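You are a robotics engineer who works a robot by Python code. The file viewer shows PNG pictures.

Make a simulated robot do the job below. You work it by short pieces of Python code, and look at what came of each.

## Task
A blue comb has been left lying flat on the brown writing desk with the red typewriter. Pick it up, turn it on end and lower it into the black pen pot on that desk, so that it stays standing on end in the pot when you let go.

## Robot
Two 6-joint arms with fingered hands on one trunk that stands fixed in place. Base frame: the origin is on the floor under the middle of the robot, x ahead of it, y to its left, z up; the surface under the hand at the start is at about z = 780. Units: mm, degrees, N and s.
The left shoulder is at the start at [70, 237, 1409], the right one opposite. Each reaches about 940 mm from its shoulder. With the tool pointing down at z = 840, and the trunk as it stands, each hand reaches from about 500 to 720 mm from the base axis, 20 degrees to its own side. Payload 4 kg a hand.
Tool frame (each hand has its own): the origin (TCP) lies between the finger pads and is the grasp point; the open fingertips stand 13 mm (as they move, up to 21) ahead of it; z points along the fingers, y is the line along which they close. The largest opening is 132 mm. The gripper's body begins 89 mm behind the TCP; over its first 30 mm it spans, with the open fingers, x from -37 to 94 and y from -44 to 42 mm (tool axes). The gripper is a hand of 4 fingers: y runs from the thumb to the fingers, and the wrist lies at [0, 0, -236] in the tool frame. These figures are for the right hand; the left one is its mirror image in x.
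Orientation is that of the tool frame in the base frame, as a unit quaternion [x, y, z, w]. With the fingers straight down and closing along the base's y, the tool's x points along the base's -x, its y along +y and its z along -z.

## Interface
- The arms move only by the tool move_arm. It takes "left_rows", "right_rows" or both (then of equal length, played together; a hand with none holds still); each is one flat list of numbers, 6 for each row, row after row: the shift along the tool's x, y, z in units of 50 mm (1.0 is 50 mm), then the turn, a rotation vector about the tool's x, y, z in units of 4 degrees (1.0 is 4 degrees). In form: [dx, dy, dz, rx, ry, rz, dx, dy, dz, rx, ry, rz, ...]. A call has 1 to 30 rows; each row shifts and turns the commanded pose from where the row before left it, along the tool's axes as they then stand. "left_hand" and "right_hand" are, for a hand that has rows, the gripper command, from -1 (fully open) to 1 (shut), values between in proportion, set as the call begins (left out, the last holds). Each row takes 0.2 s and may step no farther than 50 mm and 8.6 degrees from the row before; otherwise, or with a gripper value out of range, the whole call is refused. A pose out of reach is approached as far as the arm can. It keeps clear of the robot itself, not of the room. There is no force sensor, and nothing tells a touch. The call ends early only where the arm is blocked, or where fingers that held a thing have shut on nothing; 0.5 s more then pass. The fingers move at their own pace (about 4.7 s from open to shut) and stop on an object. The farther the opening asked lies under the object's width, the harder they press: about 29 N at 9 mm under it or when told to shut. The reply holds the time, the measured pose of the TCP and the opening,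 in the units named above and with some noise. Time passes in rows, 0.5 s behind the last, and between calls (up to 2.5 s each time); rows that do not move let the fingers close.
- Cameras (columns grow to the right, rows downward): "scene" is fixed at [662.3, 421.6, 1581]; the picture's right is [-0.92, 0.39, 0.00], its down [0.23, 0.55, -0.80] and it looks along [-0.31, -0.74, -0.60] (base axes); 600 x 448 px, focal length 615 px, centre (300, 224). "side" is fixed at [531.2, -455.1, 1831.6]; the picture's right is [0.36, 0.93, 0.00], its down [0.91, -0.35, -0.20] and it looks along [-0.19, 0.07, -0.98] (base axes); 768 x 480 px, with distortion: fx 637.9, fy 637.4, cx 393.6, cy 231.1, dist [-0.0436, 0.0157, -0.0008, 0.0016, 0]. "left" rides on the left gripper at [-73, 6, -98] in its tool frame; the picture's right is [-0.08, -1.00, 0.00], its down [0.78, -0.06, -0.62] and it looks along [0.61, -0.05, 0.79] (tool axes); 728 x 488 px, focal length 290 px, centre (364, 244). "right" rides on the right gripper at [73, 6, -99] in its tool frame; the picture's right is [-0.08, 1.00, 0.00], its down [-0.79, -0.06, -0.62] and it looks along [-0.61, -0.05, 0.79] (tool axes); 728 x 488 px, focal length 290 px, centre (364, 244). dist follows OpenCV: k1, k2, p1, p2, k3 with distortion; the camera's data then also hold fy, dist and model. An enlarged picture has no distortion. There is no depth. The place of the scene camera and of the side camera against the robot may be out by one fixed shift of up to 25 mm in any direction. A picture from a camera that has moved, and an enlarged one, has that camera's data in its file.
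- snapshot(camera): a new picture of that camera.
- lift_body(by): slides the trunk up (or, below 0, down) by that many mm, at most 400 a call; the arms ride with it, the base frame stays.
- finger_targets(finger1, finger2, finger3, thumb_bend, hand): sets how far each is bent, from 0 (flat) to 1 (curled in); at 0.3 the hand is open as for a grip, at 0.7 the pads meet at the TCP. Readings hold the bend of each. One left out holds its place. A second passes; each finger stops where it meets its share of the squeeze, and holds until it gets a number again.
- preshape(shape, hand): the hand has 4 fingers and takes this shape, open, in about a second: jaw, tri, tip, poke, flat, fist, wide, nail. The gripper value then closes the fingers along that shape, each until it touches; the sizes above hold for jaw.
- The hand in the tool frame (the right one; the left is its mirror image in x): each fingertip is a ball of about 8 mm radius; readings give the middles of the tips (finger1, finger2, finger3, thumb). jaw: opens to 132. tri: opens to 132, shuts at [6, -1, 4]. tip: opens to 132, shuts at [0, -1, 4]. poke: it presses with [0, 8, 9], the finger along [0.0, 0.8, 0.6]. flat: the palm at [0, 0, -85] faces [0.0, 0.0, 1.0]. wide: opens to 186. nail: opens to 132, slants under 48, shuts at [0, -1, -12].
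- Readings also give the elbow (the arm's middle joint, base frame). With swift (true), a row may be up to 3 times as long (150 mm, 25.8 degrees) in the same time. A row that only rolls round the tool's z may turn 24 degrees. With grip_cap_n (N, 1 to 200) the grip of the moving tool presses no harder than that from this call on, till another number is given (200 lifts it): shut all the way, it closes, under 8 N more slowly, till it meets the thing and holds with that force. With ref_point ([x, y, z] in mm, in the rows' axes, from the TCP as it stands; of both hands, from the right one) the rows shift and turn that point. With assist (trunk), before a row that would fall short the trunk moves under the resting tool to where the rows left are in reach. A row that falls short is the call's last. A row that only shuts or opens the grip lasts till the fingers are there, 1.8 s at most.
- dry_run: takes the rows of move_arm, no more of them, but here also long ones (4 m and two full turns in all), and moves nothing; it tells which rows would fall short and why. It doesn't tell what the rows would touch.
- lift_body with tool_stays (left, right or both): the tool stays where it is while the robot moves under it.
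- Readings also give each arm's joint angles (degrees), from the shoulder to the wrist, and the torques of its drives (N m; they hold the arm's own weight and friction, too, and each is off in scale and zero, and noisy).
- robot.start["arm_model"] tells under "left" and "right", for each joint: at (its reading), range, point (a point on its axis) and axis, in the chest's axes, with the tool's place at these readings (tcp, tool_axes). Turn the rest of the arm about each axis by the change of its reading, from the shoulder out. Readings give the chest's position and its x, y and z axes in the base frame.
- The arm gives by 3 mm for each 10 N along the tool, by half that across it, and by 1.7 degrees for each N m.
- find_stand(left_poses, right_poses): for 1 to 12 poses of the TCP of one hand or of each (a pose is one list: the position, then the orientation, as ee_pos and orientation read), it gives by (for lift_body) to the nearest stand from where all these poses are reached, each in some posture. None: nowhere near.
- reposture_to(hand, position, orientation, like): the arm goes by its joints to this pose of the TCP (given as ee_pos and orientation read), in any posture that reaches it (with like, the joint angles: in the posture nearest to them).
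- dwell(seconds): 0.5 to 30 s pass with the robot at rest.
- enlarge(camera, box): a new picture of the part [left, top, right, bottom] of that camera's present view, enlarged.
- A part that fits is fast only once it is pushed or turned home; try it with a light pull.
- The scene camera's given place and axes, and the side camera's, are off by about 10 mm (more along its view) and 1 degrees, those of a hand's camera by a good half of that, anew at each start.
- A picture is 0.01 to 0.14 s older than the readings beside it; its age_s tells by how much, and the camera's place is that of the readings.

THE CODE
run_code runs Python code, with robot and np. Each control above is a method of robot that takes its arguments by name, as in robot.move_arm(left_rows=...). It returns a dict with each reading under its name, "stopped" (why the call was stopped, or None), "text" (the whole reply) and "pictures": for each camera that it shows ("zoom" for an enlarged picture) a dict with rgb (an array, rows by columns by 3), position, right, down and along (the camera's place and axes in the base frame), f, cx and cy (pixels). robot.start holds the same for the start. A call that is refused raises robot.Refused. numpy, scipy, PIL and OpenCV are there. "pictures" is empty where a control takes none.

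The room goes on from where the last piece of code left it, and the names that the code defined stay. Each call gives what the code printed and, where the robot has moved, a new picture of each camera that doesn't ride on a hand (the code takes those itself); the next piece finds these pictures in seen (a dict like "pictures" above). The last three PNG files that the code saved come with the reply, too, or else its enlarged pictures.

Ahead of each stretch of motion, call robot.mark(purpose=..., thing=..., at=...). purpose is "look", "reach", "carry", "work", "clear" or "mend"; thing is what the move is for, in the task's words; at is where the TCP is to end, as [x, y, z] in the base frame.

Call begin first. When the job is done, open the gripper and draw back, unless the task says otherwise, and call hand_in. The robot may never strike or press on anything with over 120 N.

Request:
begin()

```text
The code runs in /workdir/runs/start0.
time: 0.0
left_ee_pos: [699.2, 236.4, 993.0]
left_orientation: [0.0, 1.0, 0.0, 0.0]
left_finger_gap: 132.2
left_shape: jaw
left_bend: [0.3, 0.3, 0.3, 0.3]
left_fingertips: [[-23.5, 73.9, 5.8], [0.2, 74.4, 5.6], [23.1, 73.9, 4.5], [0.6, -76.4, 3.4]]
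left_joint angles: [48.1, 0.0, 0.0, 53.2, 0.0, -101.3, 90.0]
left_joint torques: [19.97, -0.81, 0.39, 9.14, -0.22, 0.08, -0.07]
left_elbow: [361.1, 236.9, 1193.2]
right_ee_pos: [393.9, -536.5, 991.8]
right_orientation: [0.0, 1.0, 0.0, -0.001]
right_finger_gap: 131.8
right_shape: jaw
right_bend: [0.3, 0.3, 0.3, 0.3]
right_fingertips: [[23.2, 73.9, 5.1], [0.8, 73.9, 4.6], [-22.5, 72.9, 5.1], [0.2, -75.0, 4.1]]
right_joint angles: [-25.5, 85.7, 0.0, 104.8, 78.9, -66.5, -73.9]
right_joint torques: [3.71, 17.55, -1.41, -1.6, 0.4, -0.24, -0.13]
right_elbow: [87.2, -592.8, 1369.6]
trunk travel left (down, up): [-891.0, 49.0]
chest position: [0.3, -0.3, 1408.0]
chest axes: [[1.0, 0.0003, -0.0003], [-0.0003, 1.0, 0.0001], [0.0003, -0.0001, 1.0]]
at 0 s; pictures: scene, side
```

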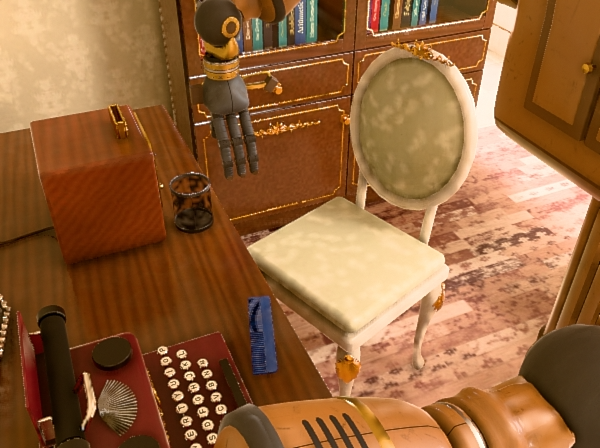

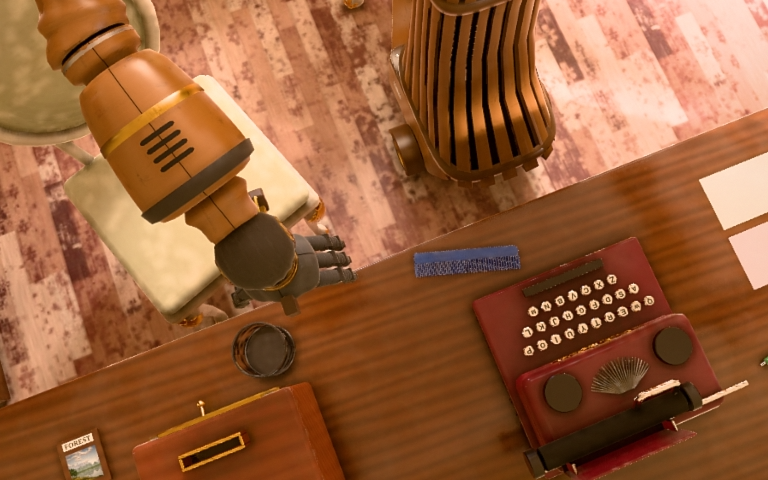

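```python
import numpy as np, json
from PIL import Image
print(robot.start.keys())
print(json.dumps(robot.start['arm_model'], default=lambda o: o.tolist() if hasattr(o,'tolist') else str(o)))
for k,v in robot.start['pictures'].items():
    print(k,{a:b for a,b in v.items() if a!='rgb'})
z1=robot.enlarge(camera='side',box=[400,215,540,305])['pictures']['zoom']
z2=robot.enlarge(camera='scene',box=[200,280,330,390])['pictures']['zoom']
z3=robot.enlarge(camera='scene',box=[140,155,250,245])['pictures']['zoom']
for i,z in enumerate([z1,z2,z3]):
    Image.fromarray(z['rgb']).save(f'z{i}.png'); print(z['rgb'].shape,{a:b for a,b in z.items() if a!='rgb'})
```

```text
dict_keys(['stopped', 'text', 'time', 'left_ee_pos', 'left_orientation', 'left_finger_gap', 'left_shape', 'left_bend', 'left_fingertips', 'left_joint angles', 'left_joint torques', 'left_elbow', 'right_ee_pos', 'right_orientation', 'right_finger_gap', 'right_shape', 'right_bend', 'right_fingertips', 'right_joint angles', 'right_joint torques', 'right_elbow', 'trunk travel left (down, up)', 'chest position', 'chest axes', 'pictures', 'arm_model'])
{"left": {"at": [48.11, 0.0, 0.0, 53.16, -0.01, -101.27, 89.99], "range": [[-66.0, 170.0], [-23.0, 147.0], [0.0, 0.0], [2.0, 144.0], [-164.0, 164.0], [-115.0, 115.0], [-172.0, 172.0]], "point": [[69.6, 163.9, 0.3], [69.6, 236.8, 0.3], [149.6, 236.8, -71.5], [357.3, 236.8, -215.7], [470.6, 236.8, -224.9], [698.4, 236.8, -179.5], [698.4, 236.8, -234.5]], "axis": [[0.0, -1.0, 0.0001], [0.6675, 0.0001, 0.7446], [0.0, 0.0, 0.0], [0.0, -1.0, 0.0001], [-0.9807, 0.0, -0.1958], [0.0, -1.0, -0.0001], [-0.0003, -0.0001, 1.0]], "slides": [false, false, false, false, false, false, false], "tcp": [698.5, 236.8, -415.8], "tool_axes": [[-1.0, 0.0002, -0.0003], [0.0002, 1.0, 0.0001], [0.0003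, 0.0001, -1.0]]}, "right": {"at": [-25.51, 85.66, 0.0, 104.81, 78.92, -66.48, -73.88], "range": [[-66.0, 170.0], [-23.0, 147.0], [0.0, 0.0], [2.0, 144.0], [-164.0, 164.0], [-115.0, 115.0], [-172.0, 172.0]], "point": [[69.6, -163.6, 0.3], [69.6, -236.6, 0.3], [66.1, -343.8, -7.0], [86.1, -594.0, -37.6], [188.6, -596.3, -86.7], [393.3, -537.1, -179.3], [393.3, -537.1, -234.3]], "axis": [[0.0, -1.0, 0.0001], [-0.9026, 0.0, 0.4304], [0.0, 0.0, 0.0], [0.4292, -0.0756, 0.9], [0.881, 0.2548, -0.3987], [0.278, -0.9606, 0.0003], [0.0004, -0.0002, -1.0]], "slides": [false, false, false, false, false, false, false], "tcp": [393.4, -537.1, -415.7], "tool_axes": [[-1.0, -0.0003, -0.0004], [-0.0003, 1.0, -0.0002], [0.0004, -0.0002, -1.0]]}}
scene {'position': array([ 662.3,  421.6, 1581. ]), 'right': array([-0.9211,  0.3894,  0.    ]), 'down': array([ 0.234 ,  0.5535, -0.7993]), 'along': array([-0.3113, -0.7362, -0.6009]), 'f': 615.4, 'cx': 300.0, 'cy': 224.0, 'age_s': 0.048}
right {'position': array([ 321.2, -531.4, 1090.8]), 'right': array([7.73e-02, 9.97e-01, 5.00e-04]), 'down': array([ 0.7846, -0.0611,  0.617 ]), 'along': array([ 0.6151, -0.0473, -0.787 ]), 'f': 289.8, 'cx': 364.0, 'cy': 244.0, 'age_s': 0.035}
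left {'position': array([ 773.2,  242.2, 1090.6]), 'right': array([ 0.0786, -0.9969, -0.0015]), 'down': array([-0.7845, -0.0627,  0.617 ]), 'along': array([-0.6152, -0.0473, -0.787 ]), 'f': 289.8, 'cx': 364.0, 'cy': 244.0, 'age_s': 0.029}
side {'position': array([ 531.2, -455.1, 1831.6]), 'right': array([0.3602, 0.9329, 0.    ]), 'down': array([ 0.9134, -0.3527, -0.203 ]), 'along': array([-0.1894,  0.0731, -0.9792]), 'f': 637.9, 'cx': 393.6, 'cy': 231.1, 'fy': 637.4, 'dist': array([-0.0436,  0.0157, -0.0008,  0.0016,  0.    ]), 'model': 'radial', 'age_s': 0.026}
(480, 768, 3) {'position': array([ 531.2, -455.1, 1831.6]), 'right': array([0.3602, 0.9329, 0.    ]), 'down': array([ 0.9134, -0.3527, -0.203 ]), 'along': array([-0.1894,  0.0731, -0.9792]), 'f': 3391.4, 'cx': -22.8, 'cy': 85.7, 'age_s': 0.026}
(448, 600, 3) {'position': array([ 662.3,  421.6, 1581. ]), 'right': array([-0.9211,  0.3894,  0.    ]), 'down': array([ 0.234 ,  0.5535, -0.7993]), 'along': array([-0.3113, -0.7362, -0.6009]), 'f': 2506.5, 'cx': 442.5, 'cy': -228.1, 'age_s': 0.048}
(448, 600, 3) {'position': array([ 662.3,  421.6, 1581. ]), 'right': array([-0.9211,  0.3894,  0.    ]), 'down': array([ 0.234 ,  0.5535, -0.7993]), 'along': array([-0.3113, -0.7362, -0.6009]), 'f': 3063.5, 'cx': 822.7, 'cy': 343.5, 'age_s': 0.048}
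at 0 s; pictures: z0.png, z1.png, z2.png
```

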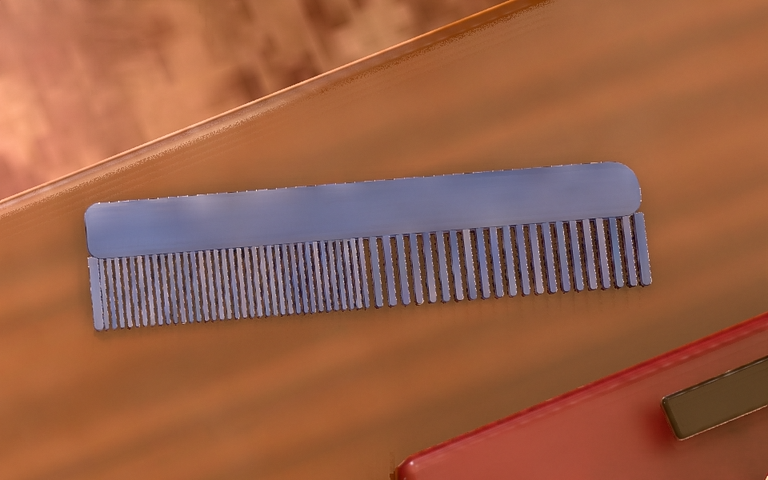

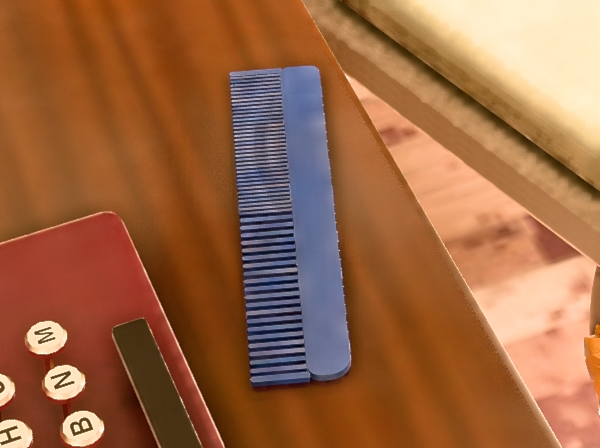

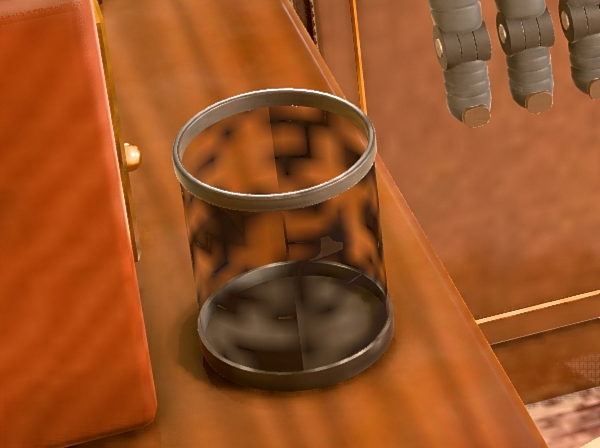

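```python
z4=robot.enlarge(camera='side',box=[205,305,325,395])['pictures']['zoom']
r0=robot.snapshot(camera='right')['pictures']['right']
l0=robot.snapshot(camera='left')['pictures']['left']
for n,z in [('z4',z4),('r0',r0),('l0',l0)]:
    Image.fromarray(z['rgb']).save(f'{n}.png'); print(z['rgb'].shape,{a:b for a,b in z.items() if a!='rgb'})
```

```text
(480, 768, 3) {'position': array([ 531.2, -455.1, 1831.6]), 'right': array([0.3602, 0.9329, 0.    ]), 'down': array([ 0.9134, -0.3527, -0.203 ]), 'along': array([-0.1894,  0.0731, -0.9792]), 'f': 3356.2, 'cx': 1065.3, 'cy': -390.2, 'age_s': 0.026}
(488, 728, 3) {'position': array([ 321.2, -531.4, 1090.8]), 'right': array([7.73e-02, 9.97e-01, 5.00e-04]), 'down': array([ 0.7846, -0.0611,  0.617 ]), 'along': array([ 0.6151, -0.0473, -0.787 ]), 'f': 289.8, 'cx': 364.0, 'cy': 244.0, 'age_s': 0.035}
(488, 728, 3) {'position': array([ 773.2,  242.2, 1090.6]), 'right': array([ 0.0786, -0.9969, -0.0015]), 'down': array([-0.7845, -0.0627,  0.617 ]), 'along': array([-0.6152, -0.0473, -0.787 ]), 'f': 289.8, 'cx': 364.0, 'cy': 244.0, 'age_s': 0.029}
at 0 s; pictures: z4.png, r0.png, l0.png
```

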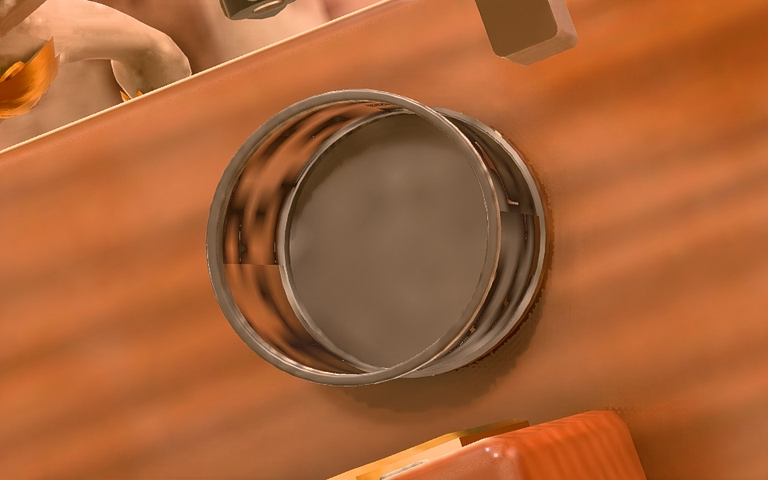

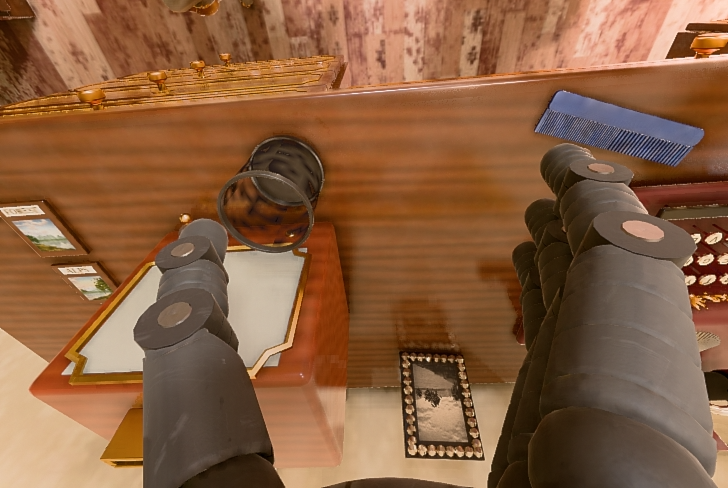

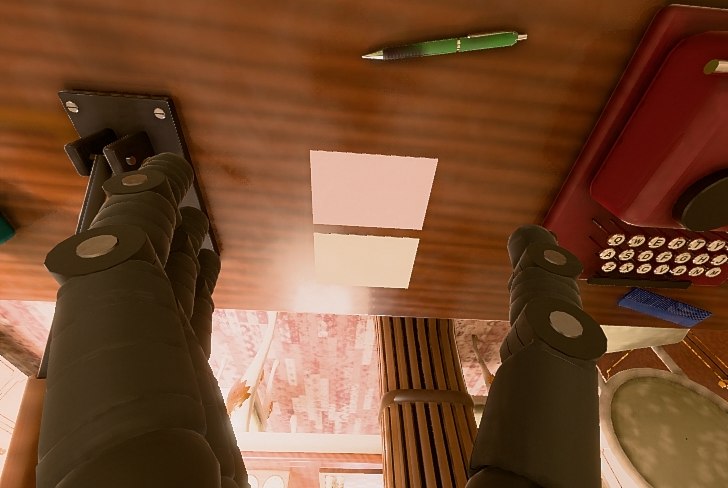

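```python
z5=robot.enlarge(camera='right',box=[520,70,720,190])['pictures']['zoom']
z6=robot.enlarge(camera='right',box=[180,120,380,265])['pictures']['zoom']
z7=robot.enlarge(camera='left',box=[600,265,725,345])['pictures']['zoom']
for n,z in [('z5',z5),('z6',z6),('z7',z7)]:
    Image.fromarray(z['rgb']).save(f'{n}.png'); print(z['rgb'].shape,{a:b for a,b in z.items() if a!='rgb'})
```

```text
(488, 728, 3) {'position': array([ 321.2, -531.4, 1090.8]), 'right': array([7.73e-02, 9.97e-01, 5.00e-04]), 'down': array([ 0.7846, -0.0611,  0.617 ]), 'along': array([ 0.6151, -0.0473, -0.787 ]), 'f': 1054.8, 'cx': -567.8, 'cy': 659.0, 'age_s': 0.035}
(488, 728, 3) {'position': array([ 321.2, -531.4, 1090.8]), 'right': array([7.73e-02, 9.97e-01, 5.00e-04]), 'down': array([ 0.7846, -0.0611,  0.617 ]), 'along': array([ 0.6151, -0.0473, -0.787 ]), 'f': 975.2, 'cx': 646.7, 'cy': 417.3, 'age_s': 0.035}
(488, 728, 3) {'position': array([ 773.2,  242.2, 1090.6]), 'right': array([ 0.0786, -0.9969, -0.0015]), 'down': array([-0.7845, -0.0627,  0.617 ]), 'along': array([-0.6152, -0.0473, -0.787 ]), 'f': 1687.6, 'cx': -1374.5, 'cy': -111.3, 'age_s': 0.029}
at 0 s; pictures: z5.png, z6.png, z7.png
```

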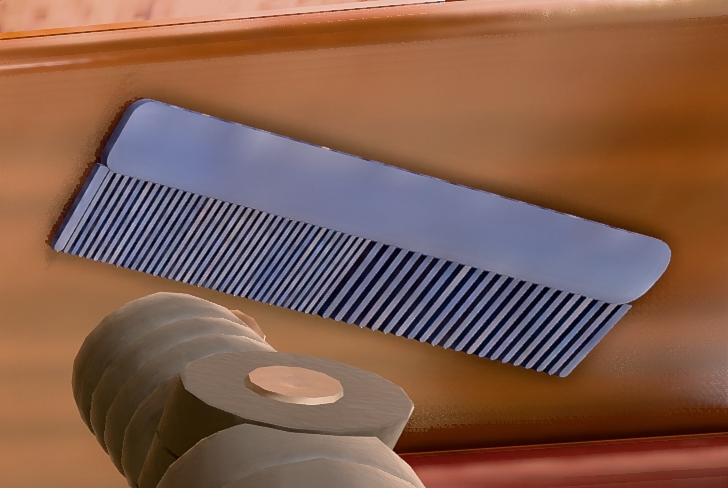

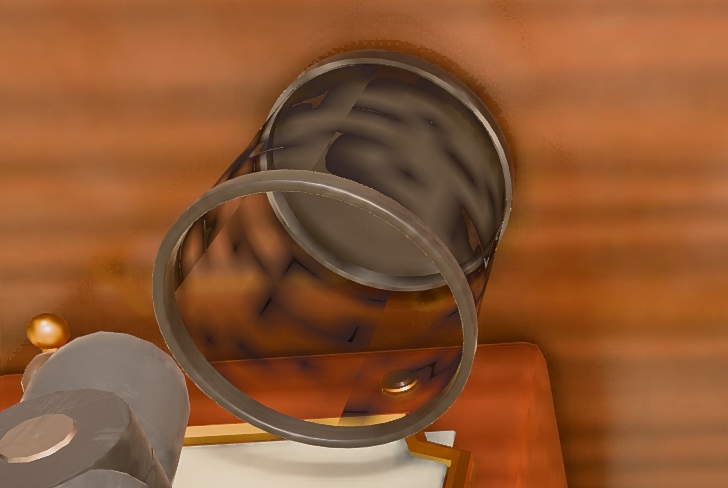

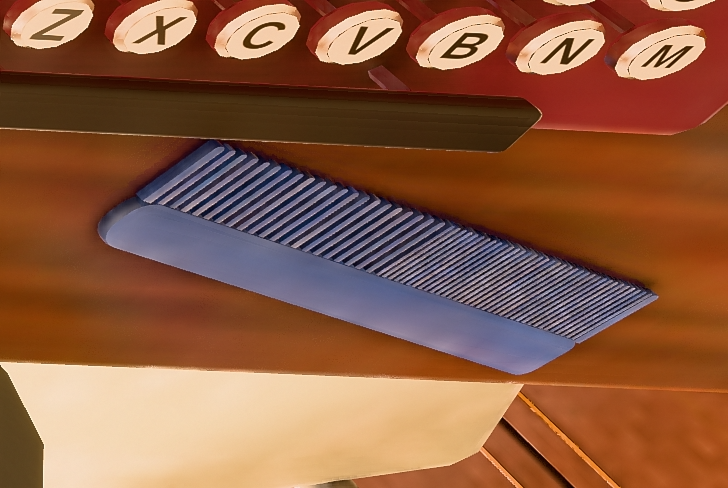

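```python
from scipy.spatial.transform import Rotation as Rot
from scipy.optimize import least_squares
import cv2
np.set_printoptions(precision=1,suppress=True,linewidth=150)
def ray(c,u,v):
    x=(u-c['cx'])/c['f']; y=(v-c['cy'])/c.get('fy',c['f'])
    if 'dist' in c:
        K=np.array([[c['f'],0,c['cx']],[0,c['fy'],c['cy']],[0,0,1.]])
        x,y=cv2.undistortPoints(np.array([[[u,v]]],float),K,np.array(c['dist']))[0,0]
    d=c['along']+x*c['right']+y*c['down']
    return np.array(c['position'],float), d/np.linalg.norm(d)
def onz(c,u,v,z):
    p,d=ray(c,u,v); return p+d*(z-p[2])/d[2]
def tri(obs):
    A=np.zeros((3,3));b=np.zeros(3);rs=[]
    for c,u,v in obs:
        p,d=ray(c,u,v);M=np.eye(3)-np.outer(d,d);A+=M;b+=M@p;rs.append((p,M))
    X=np.linalg.solve(A,b)
    return X,np.array([np.linalg.norm(M@(X-p)) for p,M in rs])
def proj(c,X):
    q=np.array(X)-c['position']; z=q@c['along']
    return np.stack([c['cx']+c['f']*(q@c['right'])/z, c['cy']+c.get('fy',c['f'])*(q@c['down'])/z],-1)
F={'fine tip':[(z1,96,330),(z2,230,72),(z5,56,250),(z7,657,295)],
 'coarse tip':[(z1,651,284),(z2,251,383),(z5,566,377),(z7,210,141)],
 'fine root':[(z1,89,258),(z2,282,69),(z5,100,164),(z7,577,342)],
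 'coarse root':[(z1,644,212),(z2,309,378),(z5,632,306),(z7,138,195)],
 'mid root':[(z1,365,238),(z2,291,210),(z5,370,241)],
}
for k,o in F.items():
    print(k,tri(o), 'side+scene',tri(o[:2])[0], 'hands', tri(o[2:]) if len(o)>3 else '')
    for c,u,v in o: print('    ',onz(c,u,v,785))
```

```text
fine tip (array([ 424.9, -370.2,  787.9]), array([10.2,  7.8,  5.2,  8.8])) side+scene [ 422.8 -372.5  793.8] hands (array([ 430.3, -362.8,  783.1]), array([2.5, 2.5]))
     [ 414.3 -370.5  785. ]
     [ 427.8 -381.6  785. ]
     [ 427.5 -362.7  785. ]
     [ 434.6 -360.4  785. ]
coarse tip (array([ 474.1, -203.9,  785.3]), array([10.9,  6.5,  4.9,  7.8])) side+scene [ 471.2 -206.2  788.5] hands (array([ 480.6, -195.8,  783. ]), array([1.7, 1.7]))
     [ 463.2 -203.9  785. ]
     [ 478.4 -209.6  785. ]
     [ 478.2 -196.9  785. ]
     [ 484.1 -193.6  785. ]
fine root (array([ 402.9, -364.2,  787.5]), array([9.9, 6.9, 4.9, 8.3])) side+scene [ 400.6 -366.2  792.9] hands (array([ 408. , -357.6,  783. ]), array([2.5, 2.5]))
     [ 392.5 -364.2  785. ]
     [ 405.3 -374.3  785. ]
     [ 405.3 -357.3  785. ]
     [ 412.6 -354.7  785. ]
coarse root (array([ 452.6, -197.4,  785.6]), array([11. ,  5.9,  4.9,  7.8])) side+scene [ 449.4 -199.4  788.8] hands (array([ 459.1, -189.9,  783.3]), array([1.9, 1.9]))
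     [ 441.5 -197.   785. ]
     [ 456.2 -202.9  785. ]
     [ 456.9 -190.4  785. ]
     [ 462.7 -188.   785. ]
mid root (array([ 426.9, -283.6,  794.2]), array([8.2, 7. , 1.5])) side+scene [ 426.  -284.1  792.3] hands 
     [ 417.7 -281.5  785. ]
     [ 431.5 -291.   785. ]
     [ 431.8 -275.3  785. ]
at 0 s; pictures: none, as the robot has not moved
```

```python
for nm,(u,v) in {'spine fine':(146,99),'spine coarse':(660,240),'end':(671,254)}.items(): print(nm,onz(z5,u,v,784))
for nm,(u,v) in {'spine fine':(100,203),'spine coarse':(612,162),'e1':(85,225),'e2':(641,190)}.items(): print(nm,onz(z1,u,v,784))
rim={'z3':(z3,[(173,152),(377,140),(280,88),(200,106),(340,100)]),
     'z4':(z4,[(207,240),(355,90),(501,240),(355,385),(250,135),(459,135),(250,342)]),
     'z6':(z6,[(153,280),(477,335),(340,447),(200,386),(445,410)])}
base={'z3':(z3,[(300,393),(230,381),(370,368),(395,325)]),
      'z4':(z4,[(548,240),(510,145),(510,335)]),
      'z6':(z6,[(370,49),(310,64),(450,72),(500,130)])}
def circ(P):
    A=np.c_[2*P[:,:2],np.ones(len(P))];s=np.linalg.lstsq(A,(P[:,:2]**2).sum(1),rcond=None)[0]
    r=np.sqrt(s[2]+s[0]**2+s[1]**2);return s[:2],round(r,1),np.linalg.norm(P[:,:2]-s[:2],axis=1)-r
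for z in (870,880,890,900):
    for k,(c,pts) in rim.items(): print('rim',z,k,circ(np.array([onz(c,u,v,z) for u,v in pts])))
for z in (780,):
    for k,(c,pts) in base.items(): print('base',z,k,circ(np.array([onz(c,u,v,z) for u,v in pts])))
sd=robot.start['pictures']['side']; sc=robot.start['pictures']['scene']
print('desk edge',onz(sd,0,405,780),onz(sd,768,108,780),onz(r0,100,112,780),onz(r0,600,70,780))
print('typewriter corner',tri([(z1,397,468),(z2,112,211)]), onz(sd,637,237,800))
print('case top', tri([(sd,289,387),(sc,152,152)]),tri([(sd,133,447),(sc,127,105)]))
print('case base',onz(sd,311,382,780),onz(sc,166,240,780),onz(z6,540,343,780))
```

```text
spine fine [ 390.3 -349.7  784. ]
spine coarse [ 438.2 -193.1  784. ]
end [ 442.5 -187.5  784. ]
spine fine [ 377.4 -354.5  784. ]
spine coarse [ 423.2 -199.8  784. ]
e1 [ 382.2 -361.5  784. ]
e2 [ 434.7 -194.8  784. ]
rim 870 z3 (array([ 453.2, -671.2]), np.float64(42.9), array([-1.4,  1.4, -0.3,  2.1, -1.9]))
rim 870 z4 (array([ 441. , -635.3]), np.float64(40.9), array([ 0.3, -0.2,  0.7,  0.1,  0.5, -0.8, -0.7]))
rim 870 z6 (array([ 455.8, -630.1]), np.float64(42.2), array([-0.1,  0.3,  0.2,  0. , -0.4]))
rim 880 z3 (array([ 456.2, -655.9]), np.float64(42.2), array([-1.4,  1.4, -0.3,  2. , -1.9]))
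rim 880 z4 (array([ 441.9, -633.4]), np.float64(40.5), array([ 0.3, -0.2,  0.7,  0.1,  0.5, -0.8, -0.7]))
rim 880 z6 (array([ 449.7, -625.7]), np.float64(40.3), array([-0.1,  0.2,  0.2,  0. , -0.4]))
rim 890 z3 (array([ 459.1, -640.5]), np.float64(41.6), array([-1.4,  1.3, -0.3,  2. , -1.8]))
rim 890 z4 (array([ 442.8, -631.5]), np.float64(40.1), array([ 0.3, -0.2,  0.7,  0.1,  0.5, -0.7, -0.7]))
rim 890 z6 (array([ 443.6, -621.2]), np.float64(38.4), array([-0.1,  0.2,  0.2,  0. , -0.4]))
rim 900 z3 (array([ 462. , -625.1]), np.float64(41.0), array([-1.4,  1.3, -0.3,  2. , -1.8]))
rim 900 z4 (array([ 443.8, -629.7]), np.float64(39.7), array([ 0.3, -0.2,  0.7,  0.1,  0.5, -0.7, -0.6]))
rim 900 z6 (array([ 437.5, -616.7]), np.float64(36.5), array([-0.1,  0.2,  0.2,  0. , -0.4]))
base 780 z3 (array([ 455.5, -654.6]), np.float64(41.6), array([ 0.2, -0.1, -0.2,  0.1]))
base 780 z4 (array([ 441.2, -635.4]), np.float64(41.2), array([-0., -0., -0.]))
base 780 z6 (array([ 452., -628.]), np.float64(40.8), array([-0.3,  0.1,  0.3, -0.1]))
desk edge [  366.9 -1077.5   780. ] [359.  323.7 780. ] [ 375.7 -801.3  780. ] [ 376.8 -316.2  780. ]
typewriter corner (array([ 497. , -303.6,  802.1]), array([8.9, 8.9])) [486.2  -5.9 800. ]
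case top (array([ 520.7, -590.5, 1006.3]), array([9., 9.])) (array([ 524.4, -797.7, 1008.8]), array([12.9, 12.9]))
case base [ 511.6 -590.3  780. ] [ 527.5 -617.7  780. ] [ 525.  -587.9  780. ]
at 0 s; pictures: none, as the robot has not moved
```

```python
from scipy.spatial.transform import Slerp
AM=robot.start['arm_model']['right']
def fk(q,chest=np.array([0,0,1408.])):
    R=np.eye(3);t=np.zeros(3);pts=[]
    for i in range(7):
        a=np.array(AM['axis'][i]);p=np.array(AM['point'][i])
        pts.append(R@p+t+chest)
        if np.linalg.norm(a)<.5: continue
        Ri=Rot.from_rotvec(a/np.linalg.norm(a)*np.radians(q[i]-AM['at'][i])).as_matrix()
        t=t+R@(p-Ri@p);R=R@Ri
    return R@np.array(AM['tcp'])+t+chest, R@np.array(AM['tool_axes']).T, np.array(pts)
idx=[0,1,3,4,5,6]
def ik(p,R,q0,chest=np.array([0,0,1408.])):
    def full(x): q=np.zeros(7);q[idx]=x;return q
    def f(x):
        P,RR,_=fk(full(x),chest);return np.r_[P-p,300*Rot.from_matrix(RR.T@R).as_rotvec()]
    rg=np.array(AM['range'])[idx]
    s=least_squares(f,np.clip(np.array(q0)[idx],rg[:,0]+.01,rg[:,1]-.01),bounds=(rg[:,0],rg[:,1]))
    return full(s.x),np.linalg.norm(s.fun)
def frame(x,z):
    z=np.array(z,float);z/=np.linalg.norm(z);x=np.array(x,float);x-=z*(x@z);x/=np.linalg.norm(x)
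    return np.c_[x,np.cross(z,x),z]
def rows_of(p0,R0,poses):
    out=[]
    for p,R in poses:
        out+=list(R0.T@(np.array(p)-p0)/50)+list(np.degrees(Rot.from_matrix(R0.T@R).as_rotvec())/4)
        p0,R0=np.array(p,float),R
    return [float(v) for v in out]
def ease(n): 
    t=np.arange(1,n+1)/n; return 0.5-0.5*np.cos(np.pi*t)
def line(p0,R0,p1,R1,n,e=True):
    s=ease(n) if e else np.arange(1,n+1)/n
    sl=Slerp([0,1],Rot.from_matrix([R0,R1]))
    return [(np.array(p0)+(np.array(p1)-p0)*k,sl(min(k,1)).as_matrix()) for k in s]
cp=np.array([393.6,-536.8,992.0]);cR=Rot.from_quat([0,1,0,0]).as_matrix()
u=np.array([.292,.956,0]);u/=np.linalg.norm(u)
Rg=frame(-u,[0,0,-1]); pg=np.array([423.5,-309.5,790])
q=robot.start['right_joint angles']
for p,R in line(cp,cR,pg,Rg,5,False):
    q,e=ik(p,R,q);print(p,q,round(e,2),fk(q)[2][3])
qg=q
for az in (0,-30,-45,-60,-75,-90):
    Rf=frame([0,0,1],[np.cos(np.radians(az)),np.sin(np.radians(az)),0])
    q=qg
    for p,R in line(pg,Rg,[452,-628,1030],Rf,8,False):
        q,e=ik(p,R,q)
    print(az,'hi',q,round(e,2),fk(q)[2][3],fk(q)[2][5])
    q,e=ik(np.array([452,-628,905]),Rf,q);print(az,'lo',q,round(e,2),fk(q)[2][3],fk(q)[2][5])
print(robot.dry_run(right_rows=rows_of(cp,cR,line(cp,cR,pg,Rg,15)))['text'])
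print('chair seat corner',tri([(sd,320,197),(sc,446,267)]),tri([(sd,65,185),(sc,247,247)]), tri([(sd,170,318),(sc,350,335)]))
```

```text
[ 399.6 -491.3  951.6] [-11.9  59.9   0.  106.   58.  -86.4 -90.8] 0.0 [  63.2 -546.7 1226. ]
[ 405.6 -445.9  911.2] [  -8.    44.7    0.   105.4   44.2  -93.1 -108.4] 0.0 [  65.2 -488.7 1151.6]
[ 411.5 -400.4  870.8] [  -5.9   31.8    0.   103.1   31.8  -95.3 -126.9] 0.0 [  69.5 -425.4 1102. ]
[ 417.5 -355.   830.4] [  -4.5   20.7    0.    99.1   20.7  -94.1 -145.2] 0.0 [  74.6 -363.3 1071.6]
[ 423.5 -309.5  790. ] [  -3.1   11.4    0.    93.4   11.4  -90.2 -162.3] 0.0 [  81.8 -307.4 1055.8]
0 hi [ -43.8   66.3    0.    83.6 -119.4  -46.7  -82. ] 0.0 [  -7.7 -564.8 1282.7] [ 215.6 -627.9 1030. ]
0 lo [ -17.9   42.     0.    54.7 -164.   -49.6  -59.9] 3.18 [  17.4 -476.3 1145.1] [ 214.6 -625.3  907.2]
-30 hi [ -38.1   55.5    0.    99.7  -72.9  -49.2 -135.3] 0.0 [ -31.2 -531.8 1229.1] [ 247.3 -509.7 1030. ]
-30 lo [ -21.4   34.1    0.    73.1 -110.1  -39.  -114.5] 0.0 [  -9.6 -437.5 1120.5] [ 247.3 -509.7  905. ]
-45 hi [ -29.1   44.8    0.   101.9  -63.2  -56.5 -155.4] 0.0 [ -26.7 -489.  1170.7] [ 284.9 -460.8 1030. ]
-45 lo [ -17.2   28.3    0.    75.6  -91.7  -46.2 -136.7] 0.0 [   6.2 -406.3 1097.5] [ 284.9 -460.8  905. ]
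-60 hi [ -19.    34.5    0.   100.1  -61.7  -66.2 -168.4] 0.0 [   2.9 -439.7 1118.9] [ 333.8 -423.2 1030. ]
-60 lo [ -10.3   22.6    0.    73.5  -83.1  -57.1 -149.3] 0.0 [  41.2 -374.5 1077.2] [ 333.9 -423.2  905. ]
-75 hi [  -8.8   26.5    0.    92.8  -66.3  -76.1 -172. ] 10.36 [  51.2 -396.3 1086.4] [ 388.  -402.6 1021.1]
-75 lo [  -1.3   18.2    0.    66.8  -79.5  -69.2 -155. ] 0.0 [  92.9 -348.6 1067.2] [ 390.9 -399.6  905. ]
-90 hi [   2.6   21.     0.    81.2  -70.8  -87.  -172. ] 18.25 [ 116.2 -365.3 1075.6] [ 452.3 -395.  1013.5]
-90 lo [   9.8   15.5    0.    54.6  -77.3  -81.1 -155.3] 0.0 [ 159.  -332.1 1073.1] [ 452.1 -391.6  905. ]
every row is in reach
right fingertips at the last pose, as now bent (base frame): [[346.0, -310.0, 785.0], [353.0, -288.0, 785.0], [360.0, -266.0, 785.0], [495.0, -332.0, 786.0]]
chair seat corner (array([  95.5, -419.4,  699.5]), array([117.7, 117.7])) (array([ 119.6, -923.9,  541. ]), array([167.4, 167.4])) (array([  48.9, -951.2,  -29.5]), array([145.6, 145.6]))
at 0 s; pictures: scene, side
```

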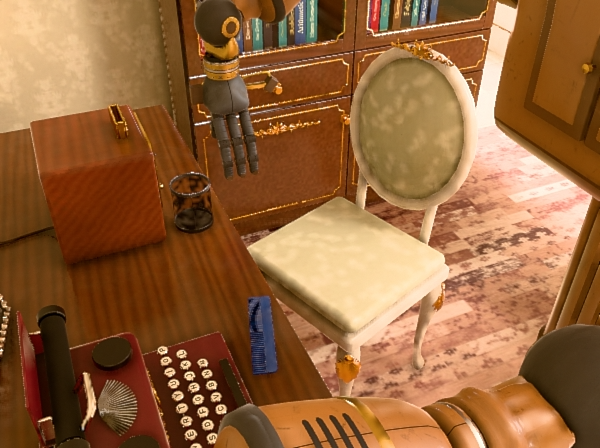

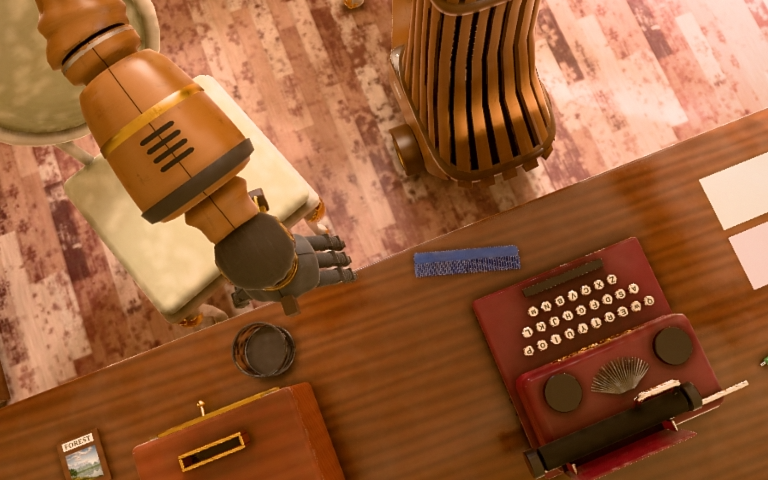

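```python
def show(r):
    for k in ['stopped','time','right_ee_pos','right_orientation','right_finger_gap','right_bend','right_fingertips','right_joint angles','right_joint torques','chest position']: print(k,r.get(k))
def go(poses,**kw):
    global cp,cR
    r=robot.move_arm(right_rows=rows_of(cp,cR,poses),**kw)
    cp,cR=np.array(poses[-1][0],float),poses[-1][1]
    show(r);print('cmd',cp,np.round(Rot.from_matrix(cR).as_quat(),3).tolist())
    return r
pa=np.array([423.5,-309.5,835.])
robot.mark(purpose='reach',thing='blue comb',at=pa.tolist())
r=robot.preshape(shape='nail',hand='right');show(r)
r=go(line(cp,cR,pa,Rg,15),right_hand=0.26)
ra=robot.snapshot(camera='right')['pictures']['right'];Image.fromarray(ra['rgb']).save('ra.png')
```

```text
stopped None
time 0.9
right_ee_pos [393.9, -536.5, 991.7]
right_orientation [0.0, 1.0, 0.0, -0.001]
right_finger_gap 131.9
right_bend [0.04, 0.3, 0.04, 0.26]
right_fingertips [[23.0, 98.6, -8.7], [0.8, 73.9, 4.6], [-23.2, 98.4, -9.7], [-0.6, -76.6, 4.1]]
right_joint angles [-25.5, 85.7, 0.0, 104.8, 78.9, -66.5, -73.9]
right_joint torques [3.79, 17.33, -1.51, -1.37, 0.4, -0.23, -0.13]
chest position [0.4, -0.4, 1408.0]
stopped None
time 4.4
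right_ee_pos [424.0, -310.1, 834.9]
right_orientation [-0.595, 0.804, 0.003, 0.0]
right_finger_gap 49.2
right_bend [0.05, 0.59, 0.04, 0.42]
right_fingertips [[22.5, 97.1, -8.2], [0.8, 32.3, -11.3], [-23.2, 99.0, -7.9], [-0.7, -34.0, -12.3]]
right_joint angles [-3.4, 13.2, 0.0, 101.1, 13.4, -97.3, -160.5]
right_joint torques [3.49, 4.33, -1.33, 3.39, 0.38, -0.27, -0.07]
chest position [0.4, -0.4, 1408.0]
cmd [ 423.5 -309.5  835. ] [-0.595, 0.804, 0.0, 0.0]
at 4 s; pictures: scene, side, ra.png
```

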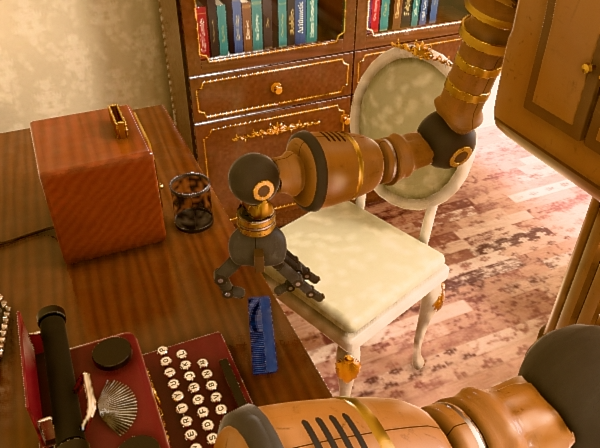

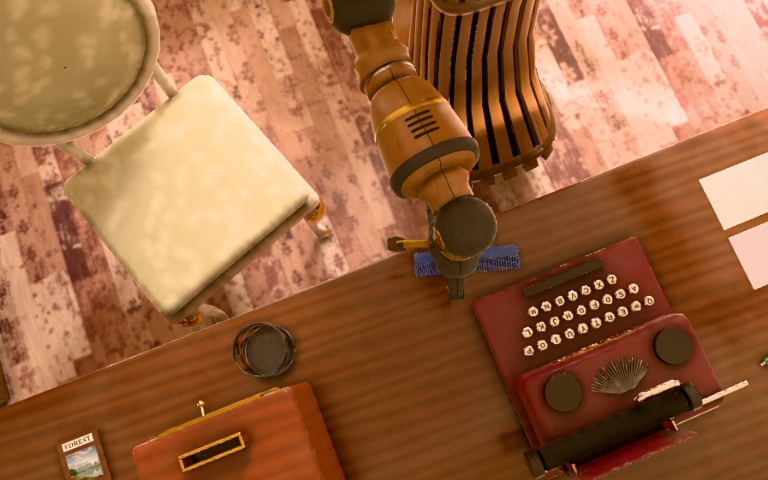

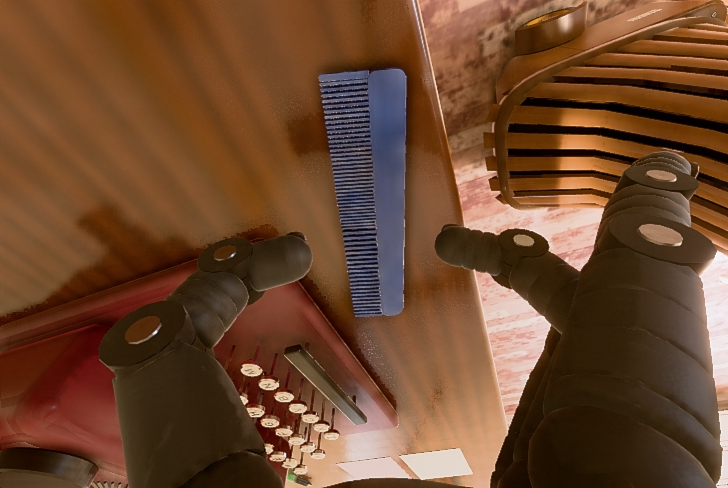

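```python
za=robot.enlarge(camera='right',box=[270,50,460,177])['pictures']['zoom']
zb=robot.enlarge(camera='right',box=[260,190,490,335])['pictures']['zoom']
zc=robot.enlarge(camera='scene',box=[200,240,340,345])['pictures']['zoom']
for n,z in [('za',za),('zb',zb),('zc',zc)]:
    Image.fromarray(z['rgb']).save(f'{n}.png'); print({a:(np.round(b,4).tolist()) for a,b in z.items() if a!='rgb'})
```

```text
{'position': [396.5, -379.1, 934.3], 'right': [-0.9316, 0.3635, -0.0], 'down': [0.2855, 0.7317, 0.6189], 'along': [0.2249, 0.5765, -0.7855], 'f': 1110.3, 'cx': 360.2, 'cy': 744.0, 'age_s': 0.045}
{'position': [396.5, -379.1, 934.3], 'right': [-0.9316, 0.3635, -0.0], 'down': [0.2855, 0.7317, 0.6189], 'along': [0.2249, 0.5765, -0.7855], 'f': 917.2, 'cx': 329.2, 'cy': 185.4, 'age_s': 0.045}
{'position': [662.3, 421.6, 1581.0], 'right': [-0.9211, 0.3894, 0.0], 'down': [0.234, 0.5535, -0.7993], 'along': [-0.3113, -0.7362, -0.6009], 'f': 2625.9, 'cx': 428.0, 'cy': -68.3, 'age_s': 0.025}
at 4 s; pictures: za.png, zb.png, zc.png
```

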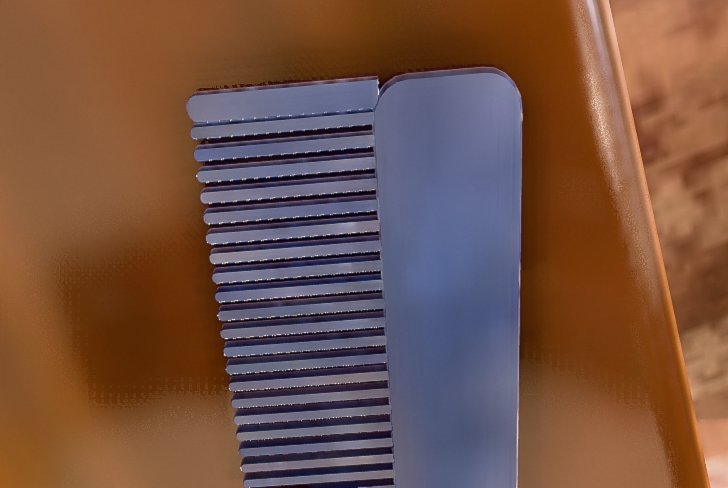

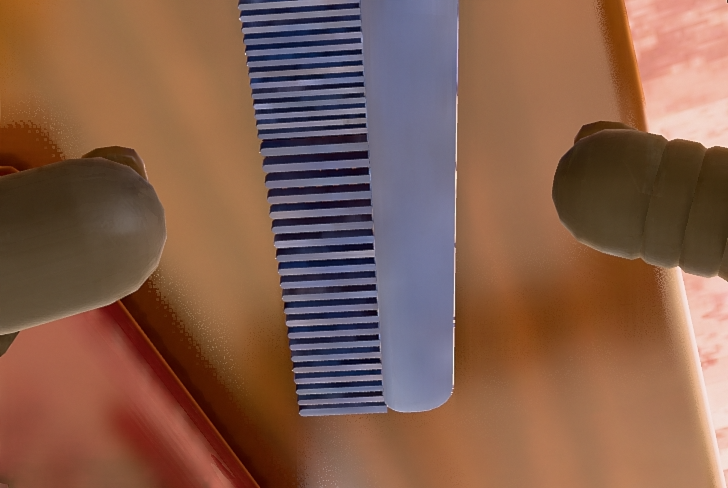

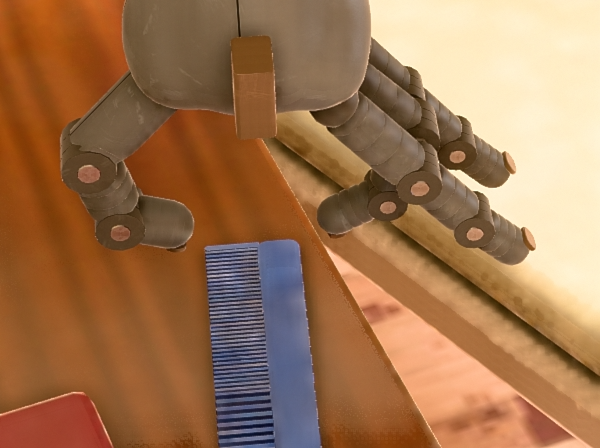

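```python
Pa=np.array(r['right_ee_pos']);Ra=Rot.from_quat(r['right_orientation']).as_matrix()
for t in ([0,32.4,-11.8],[0,-33.6,-12.2]): print('tip pred',proj(zb,Pa+Ra@np.array(t)))
F2={'fine tip':[(z5,56,248),(za,188,97)],
    'fine root':[(z5,100,164),(za,378,81)],
    'coarse tip':[(z5,566,377),(zb,300,416)],
    'coarse root':[(z5,632,306),(zb,387,413)],
    'mid root':[(z5,370,241),(zb,367,133)]}
for k,o in F2.items():
    X,e=tri(o);print(k,X,e,Ra.T@(X-Pa))
def adj(c,x):
    B=np.c_[c['right'],c['down'],c['along']];B2=B@Rot.from_rotvec(np.radians(x[3:6])).as_matrix()
    d=dict(c);d.update(position=c['position']+B@x[:3],right=B2[:,0],down=B2[:,1],along=B2[:,2]);return d
names=list(F2)
def res(x):
    xr,xs,xc,xl=x[:6],x[6:12],x[12:18],x[18:24];X=x[24:].reshape(-1,3);o=[]
    for k,P in zip(names,X):
        for c,u_,v_ in F2[k]: o+=list((proj(adj(c,xr),P)-[u_,v_])/3)
        for (c,u_,v_),xx in zip(F[k],[xs,xc,None,xl]):
            if xx is not None:o+=list((proj(adj(c,xx),P)-[u_,v_])/3)
    for t,uv in (([0,32.4,-11.8],(612,190)),([0,-33.6,-12.2],(100,222))):
        o+=list((proj(adj(zb,xr),Pa+Ra@np.array(t))-uv)/5)
    o+=list((X[:,2]-X[:,2].mean())/.3)
    o+=list(xr/[3,3,3,.35,.35,.35])+list(xl/[3,3,3,.35,.35,.35])+list(xs/[10,10,14,.6,.6,.6])+list(xc/[10,10,14,.6,.6,.6])
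    return np.array(o)
s=least_squares(res,np.r_[np.zeros(24),np.ravel([tri(F2[k])[0] for k in names])])
print(np.round(s.x[:24].reshape(4,6),2).tolist(),s.cost);print(s.x[24:].reshape(-1,3))
print('sd',np.sqrt(np.diag(np.linalg.inv(s.jac.T@s.jac)))[24:27])
xr,xs,xc=s.x[:6],s.x[6:12],s.x[12:18]
zt=s.x[24:].reshape(-1,3)[:,2].mean()
for nm,c,uv in [('teeth',za,(187,104)),('teeth',za,(243,484)),('teeth',zb,(260,147)),('teeth',zb,(299,412)),('spine',za,(522,120)),('spine',za,(518,484)),('spine',zb,(456,140)),('spine',zb,(454,388))]:
    X=onz(adj(c,xr),*uv,zt);print(nm,X,Ra.T@(X-Pa), Rg.T@(X-Pa))
```

```text
tip pred [586.3 203.8]
tip pred [ 59.8 234.6]
fine tip [ 422.3 -368.1  795.1] [1.2 1.2] [ 56.1 -15.5  39.6]
fine root [ 402.1 -361.8  793.7] [0.9 0.9] [56.   5.6 41.1]
coarse tip [ 492.8 -162.1  752.5] [1.9 1.9] [-161.3  -22.9   82.9]
coarse root [ 452.  -200.   791.5] [2.1 2.1] [-113.3    5.2   43.9]
mid root [ 422.3 -296.6  810.7] [0.3 0.3] [-12.4   5.4  24.3]
[[-4.19, 1.47, -1.18, -0.13, 0.03, -0.22], [2.46, 4.4, -9.71, -0.34, 0.3, 0.39], [-0.38, 3.32, 4.39, -0.31, 0.23, 0.15], [1.57, 1.75, -0.66, -0.09, -0.05, 0.2]] 6.788364747371262
[[ 427.7 -367.4  785.1]
 [ 406.1 -361.   785.1]
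 [ 478.6 -199.4  784.9]
 [ 457.1 -192.9  785. ]
 [ 432.1 -278.4  785. ]]
sd [0.6 0.7 1.6]
teeth [ 428.1 -366.9  785. ] [ 53.3 -20.8  49.6] [ 53.2 -20.6  49.9]
teeth [ 442.4 -320.2  785. ] [  4.5 -20.8  49.8] [  4.3 -20.6  49.9]
teeth [ 453.5 -283.1  785. ] [-34.3 -20.5  49.9] [-34.4 -20.3  49.9]
teeth [ 478.5 -201.2  785. ] [-119.9  -20.5   50.2] [-120.1  -20.3   49.9]
spine [ 391.3 -350.9  785. ] [48.8 19.1 49.8] [48.6 19.3 49.9]
spine [ 404.9 -305.7  785. ] [ 1.6 19.3 50. ] [ 1.4 19.6 49.9]
spine [ 415.8 -270.5  785. ] [-35.3  19.2  50.1] [-35.5  19.4  49.9]
spine [ 438. -196.  785.] [-113.    19.7   50.4] [-113.2   20.    49.9]
at 4 s; pictures: none, as the robot has not moved
```

```python
pg=np.array([423.5,-309.5,778.0])-2*u
robot.mark(purpose='reach',thing='blue comb',at=pg.tolist())
r=go(line(cp,cR,pg,Rg,7))
zb2=robot.enlarge(camera='right',box=[260,170,490,315])['pictures']['zoom']
zc2=robot.enlarge(camera='scene',box=[205,275,315,355])['pictures']['zoom']
zl2=robot.enlarge(camera='left',box=[606,265,728,345])['pictures']['zoom']
for n,z in [('zb',zb2),('zc',zc2),('zl',zl2)]: Image.fromarray(z['rgb']).save(f'{n}.png')
```

```text
stopped None
time 6.3
right_ee_pos [422.7, -311.8, 778.4]
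right_orientation [-0.595, 0.804, 0.001, 0.0]
right_finger_gap 48.5
right_bend [0.01, 0.59, 0.04, 0.42]
right_fingertips [[23.7, 102.3, -12.6], [0.8, 32.3, -11.3], [-23.2, 99.0, -7.9], [-0.7, -34.0, -12.3]]
right_joint angles [-3.1, 11.4, 0.0, 91.3, 11.6, -88.1, -162.8]
right_joint torques [3.52, 3.47, -1.58, 3.38, 0.35, -0.15, -0.13]
chest position [0.3, -0.2, 1408.0]
cmd [ 422.9 -311.4  778. ] [-0.595, 0.804, 0.0, 0.0]
at 6 s; pictures: scene, side, zb.png, zc.png, zl.png
```

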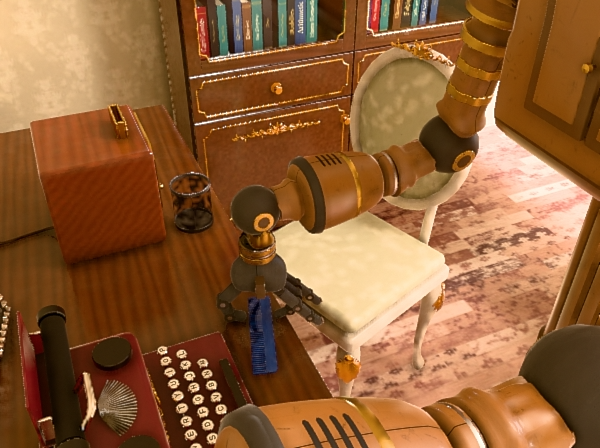

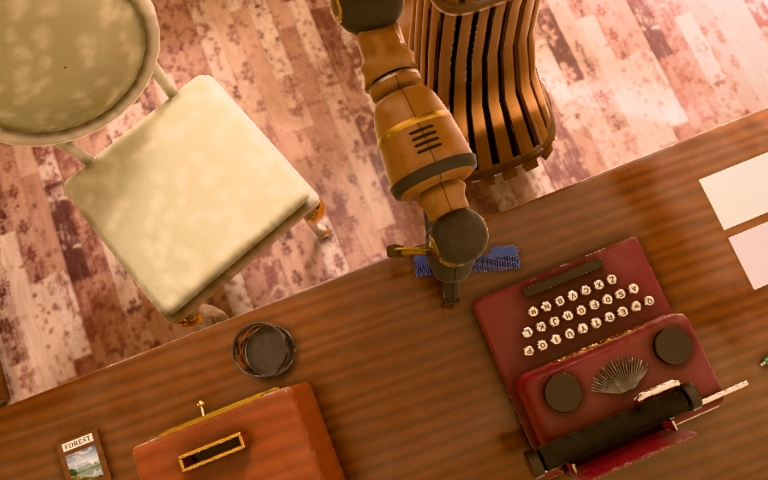

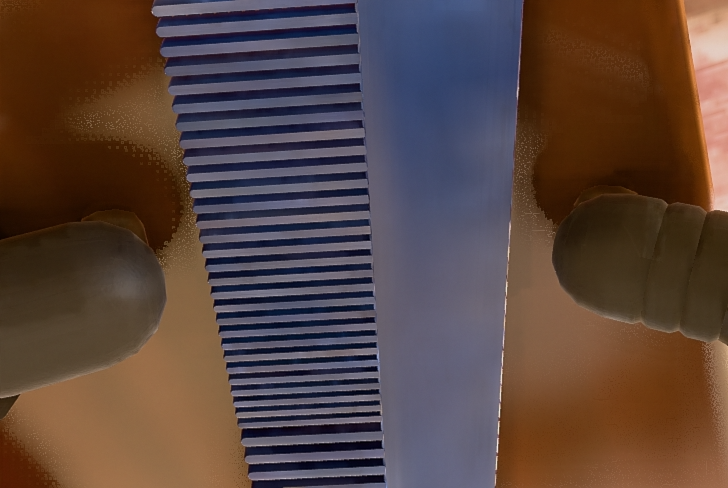

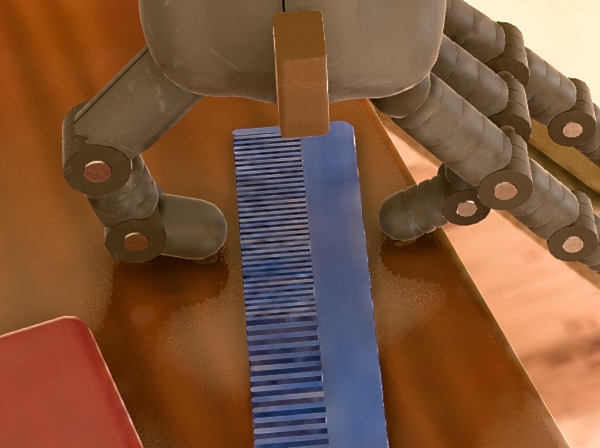

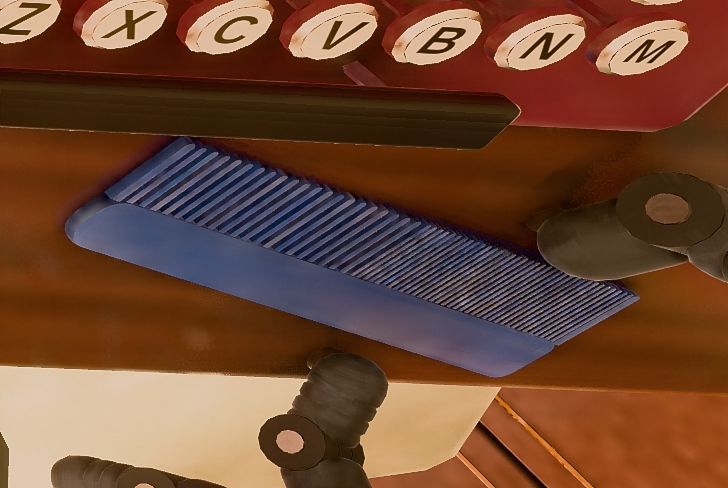

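```python
rr=robot.snapshot(camera='right');rb=rr['pictures']['right'];print(rr['text'])
Image.fromarray(np.vstack([ra['rgb'],rb['rgb']])).save('rb.png')
za2=robot.enlarge(camera='right',box=[250,0,490,160])['pictures']['zoom'];Image.fromarray(za2['rgb']).save('za.png')
zd2=robot.enlarge(camera='right',box=[280,280,490,420])['pictures']['zoom'];Image.fromarray(zd2['rgb']).save('zd.png')
```

```text
taken
at 6 s; pictures: rb.png, za.png, zd.png
```

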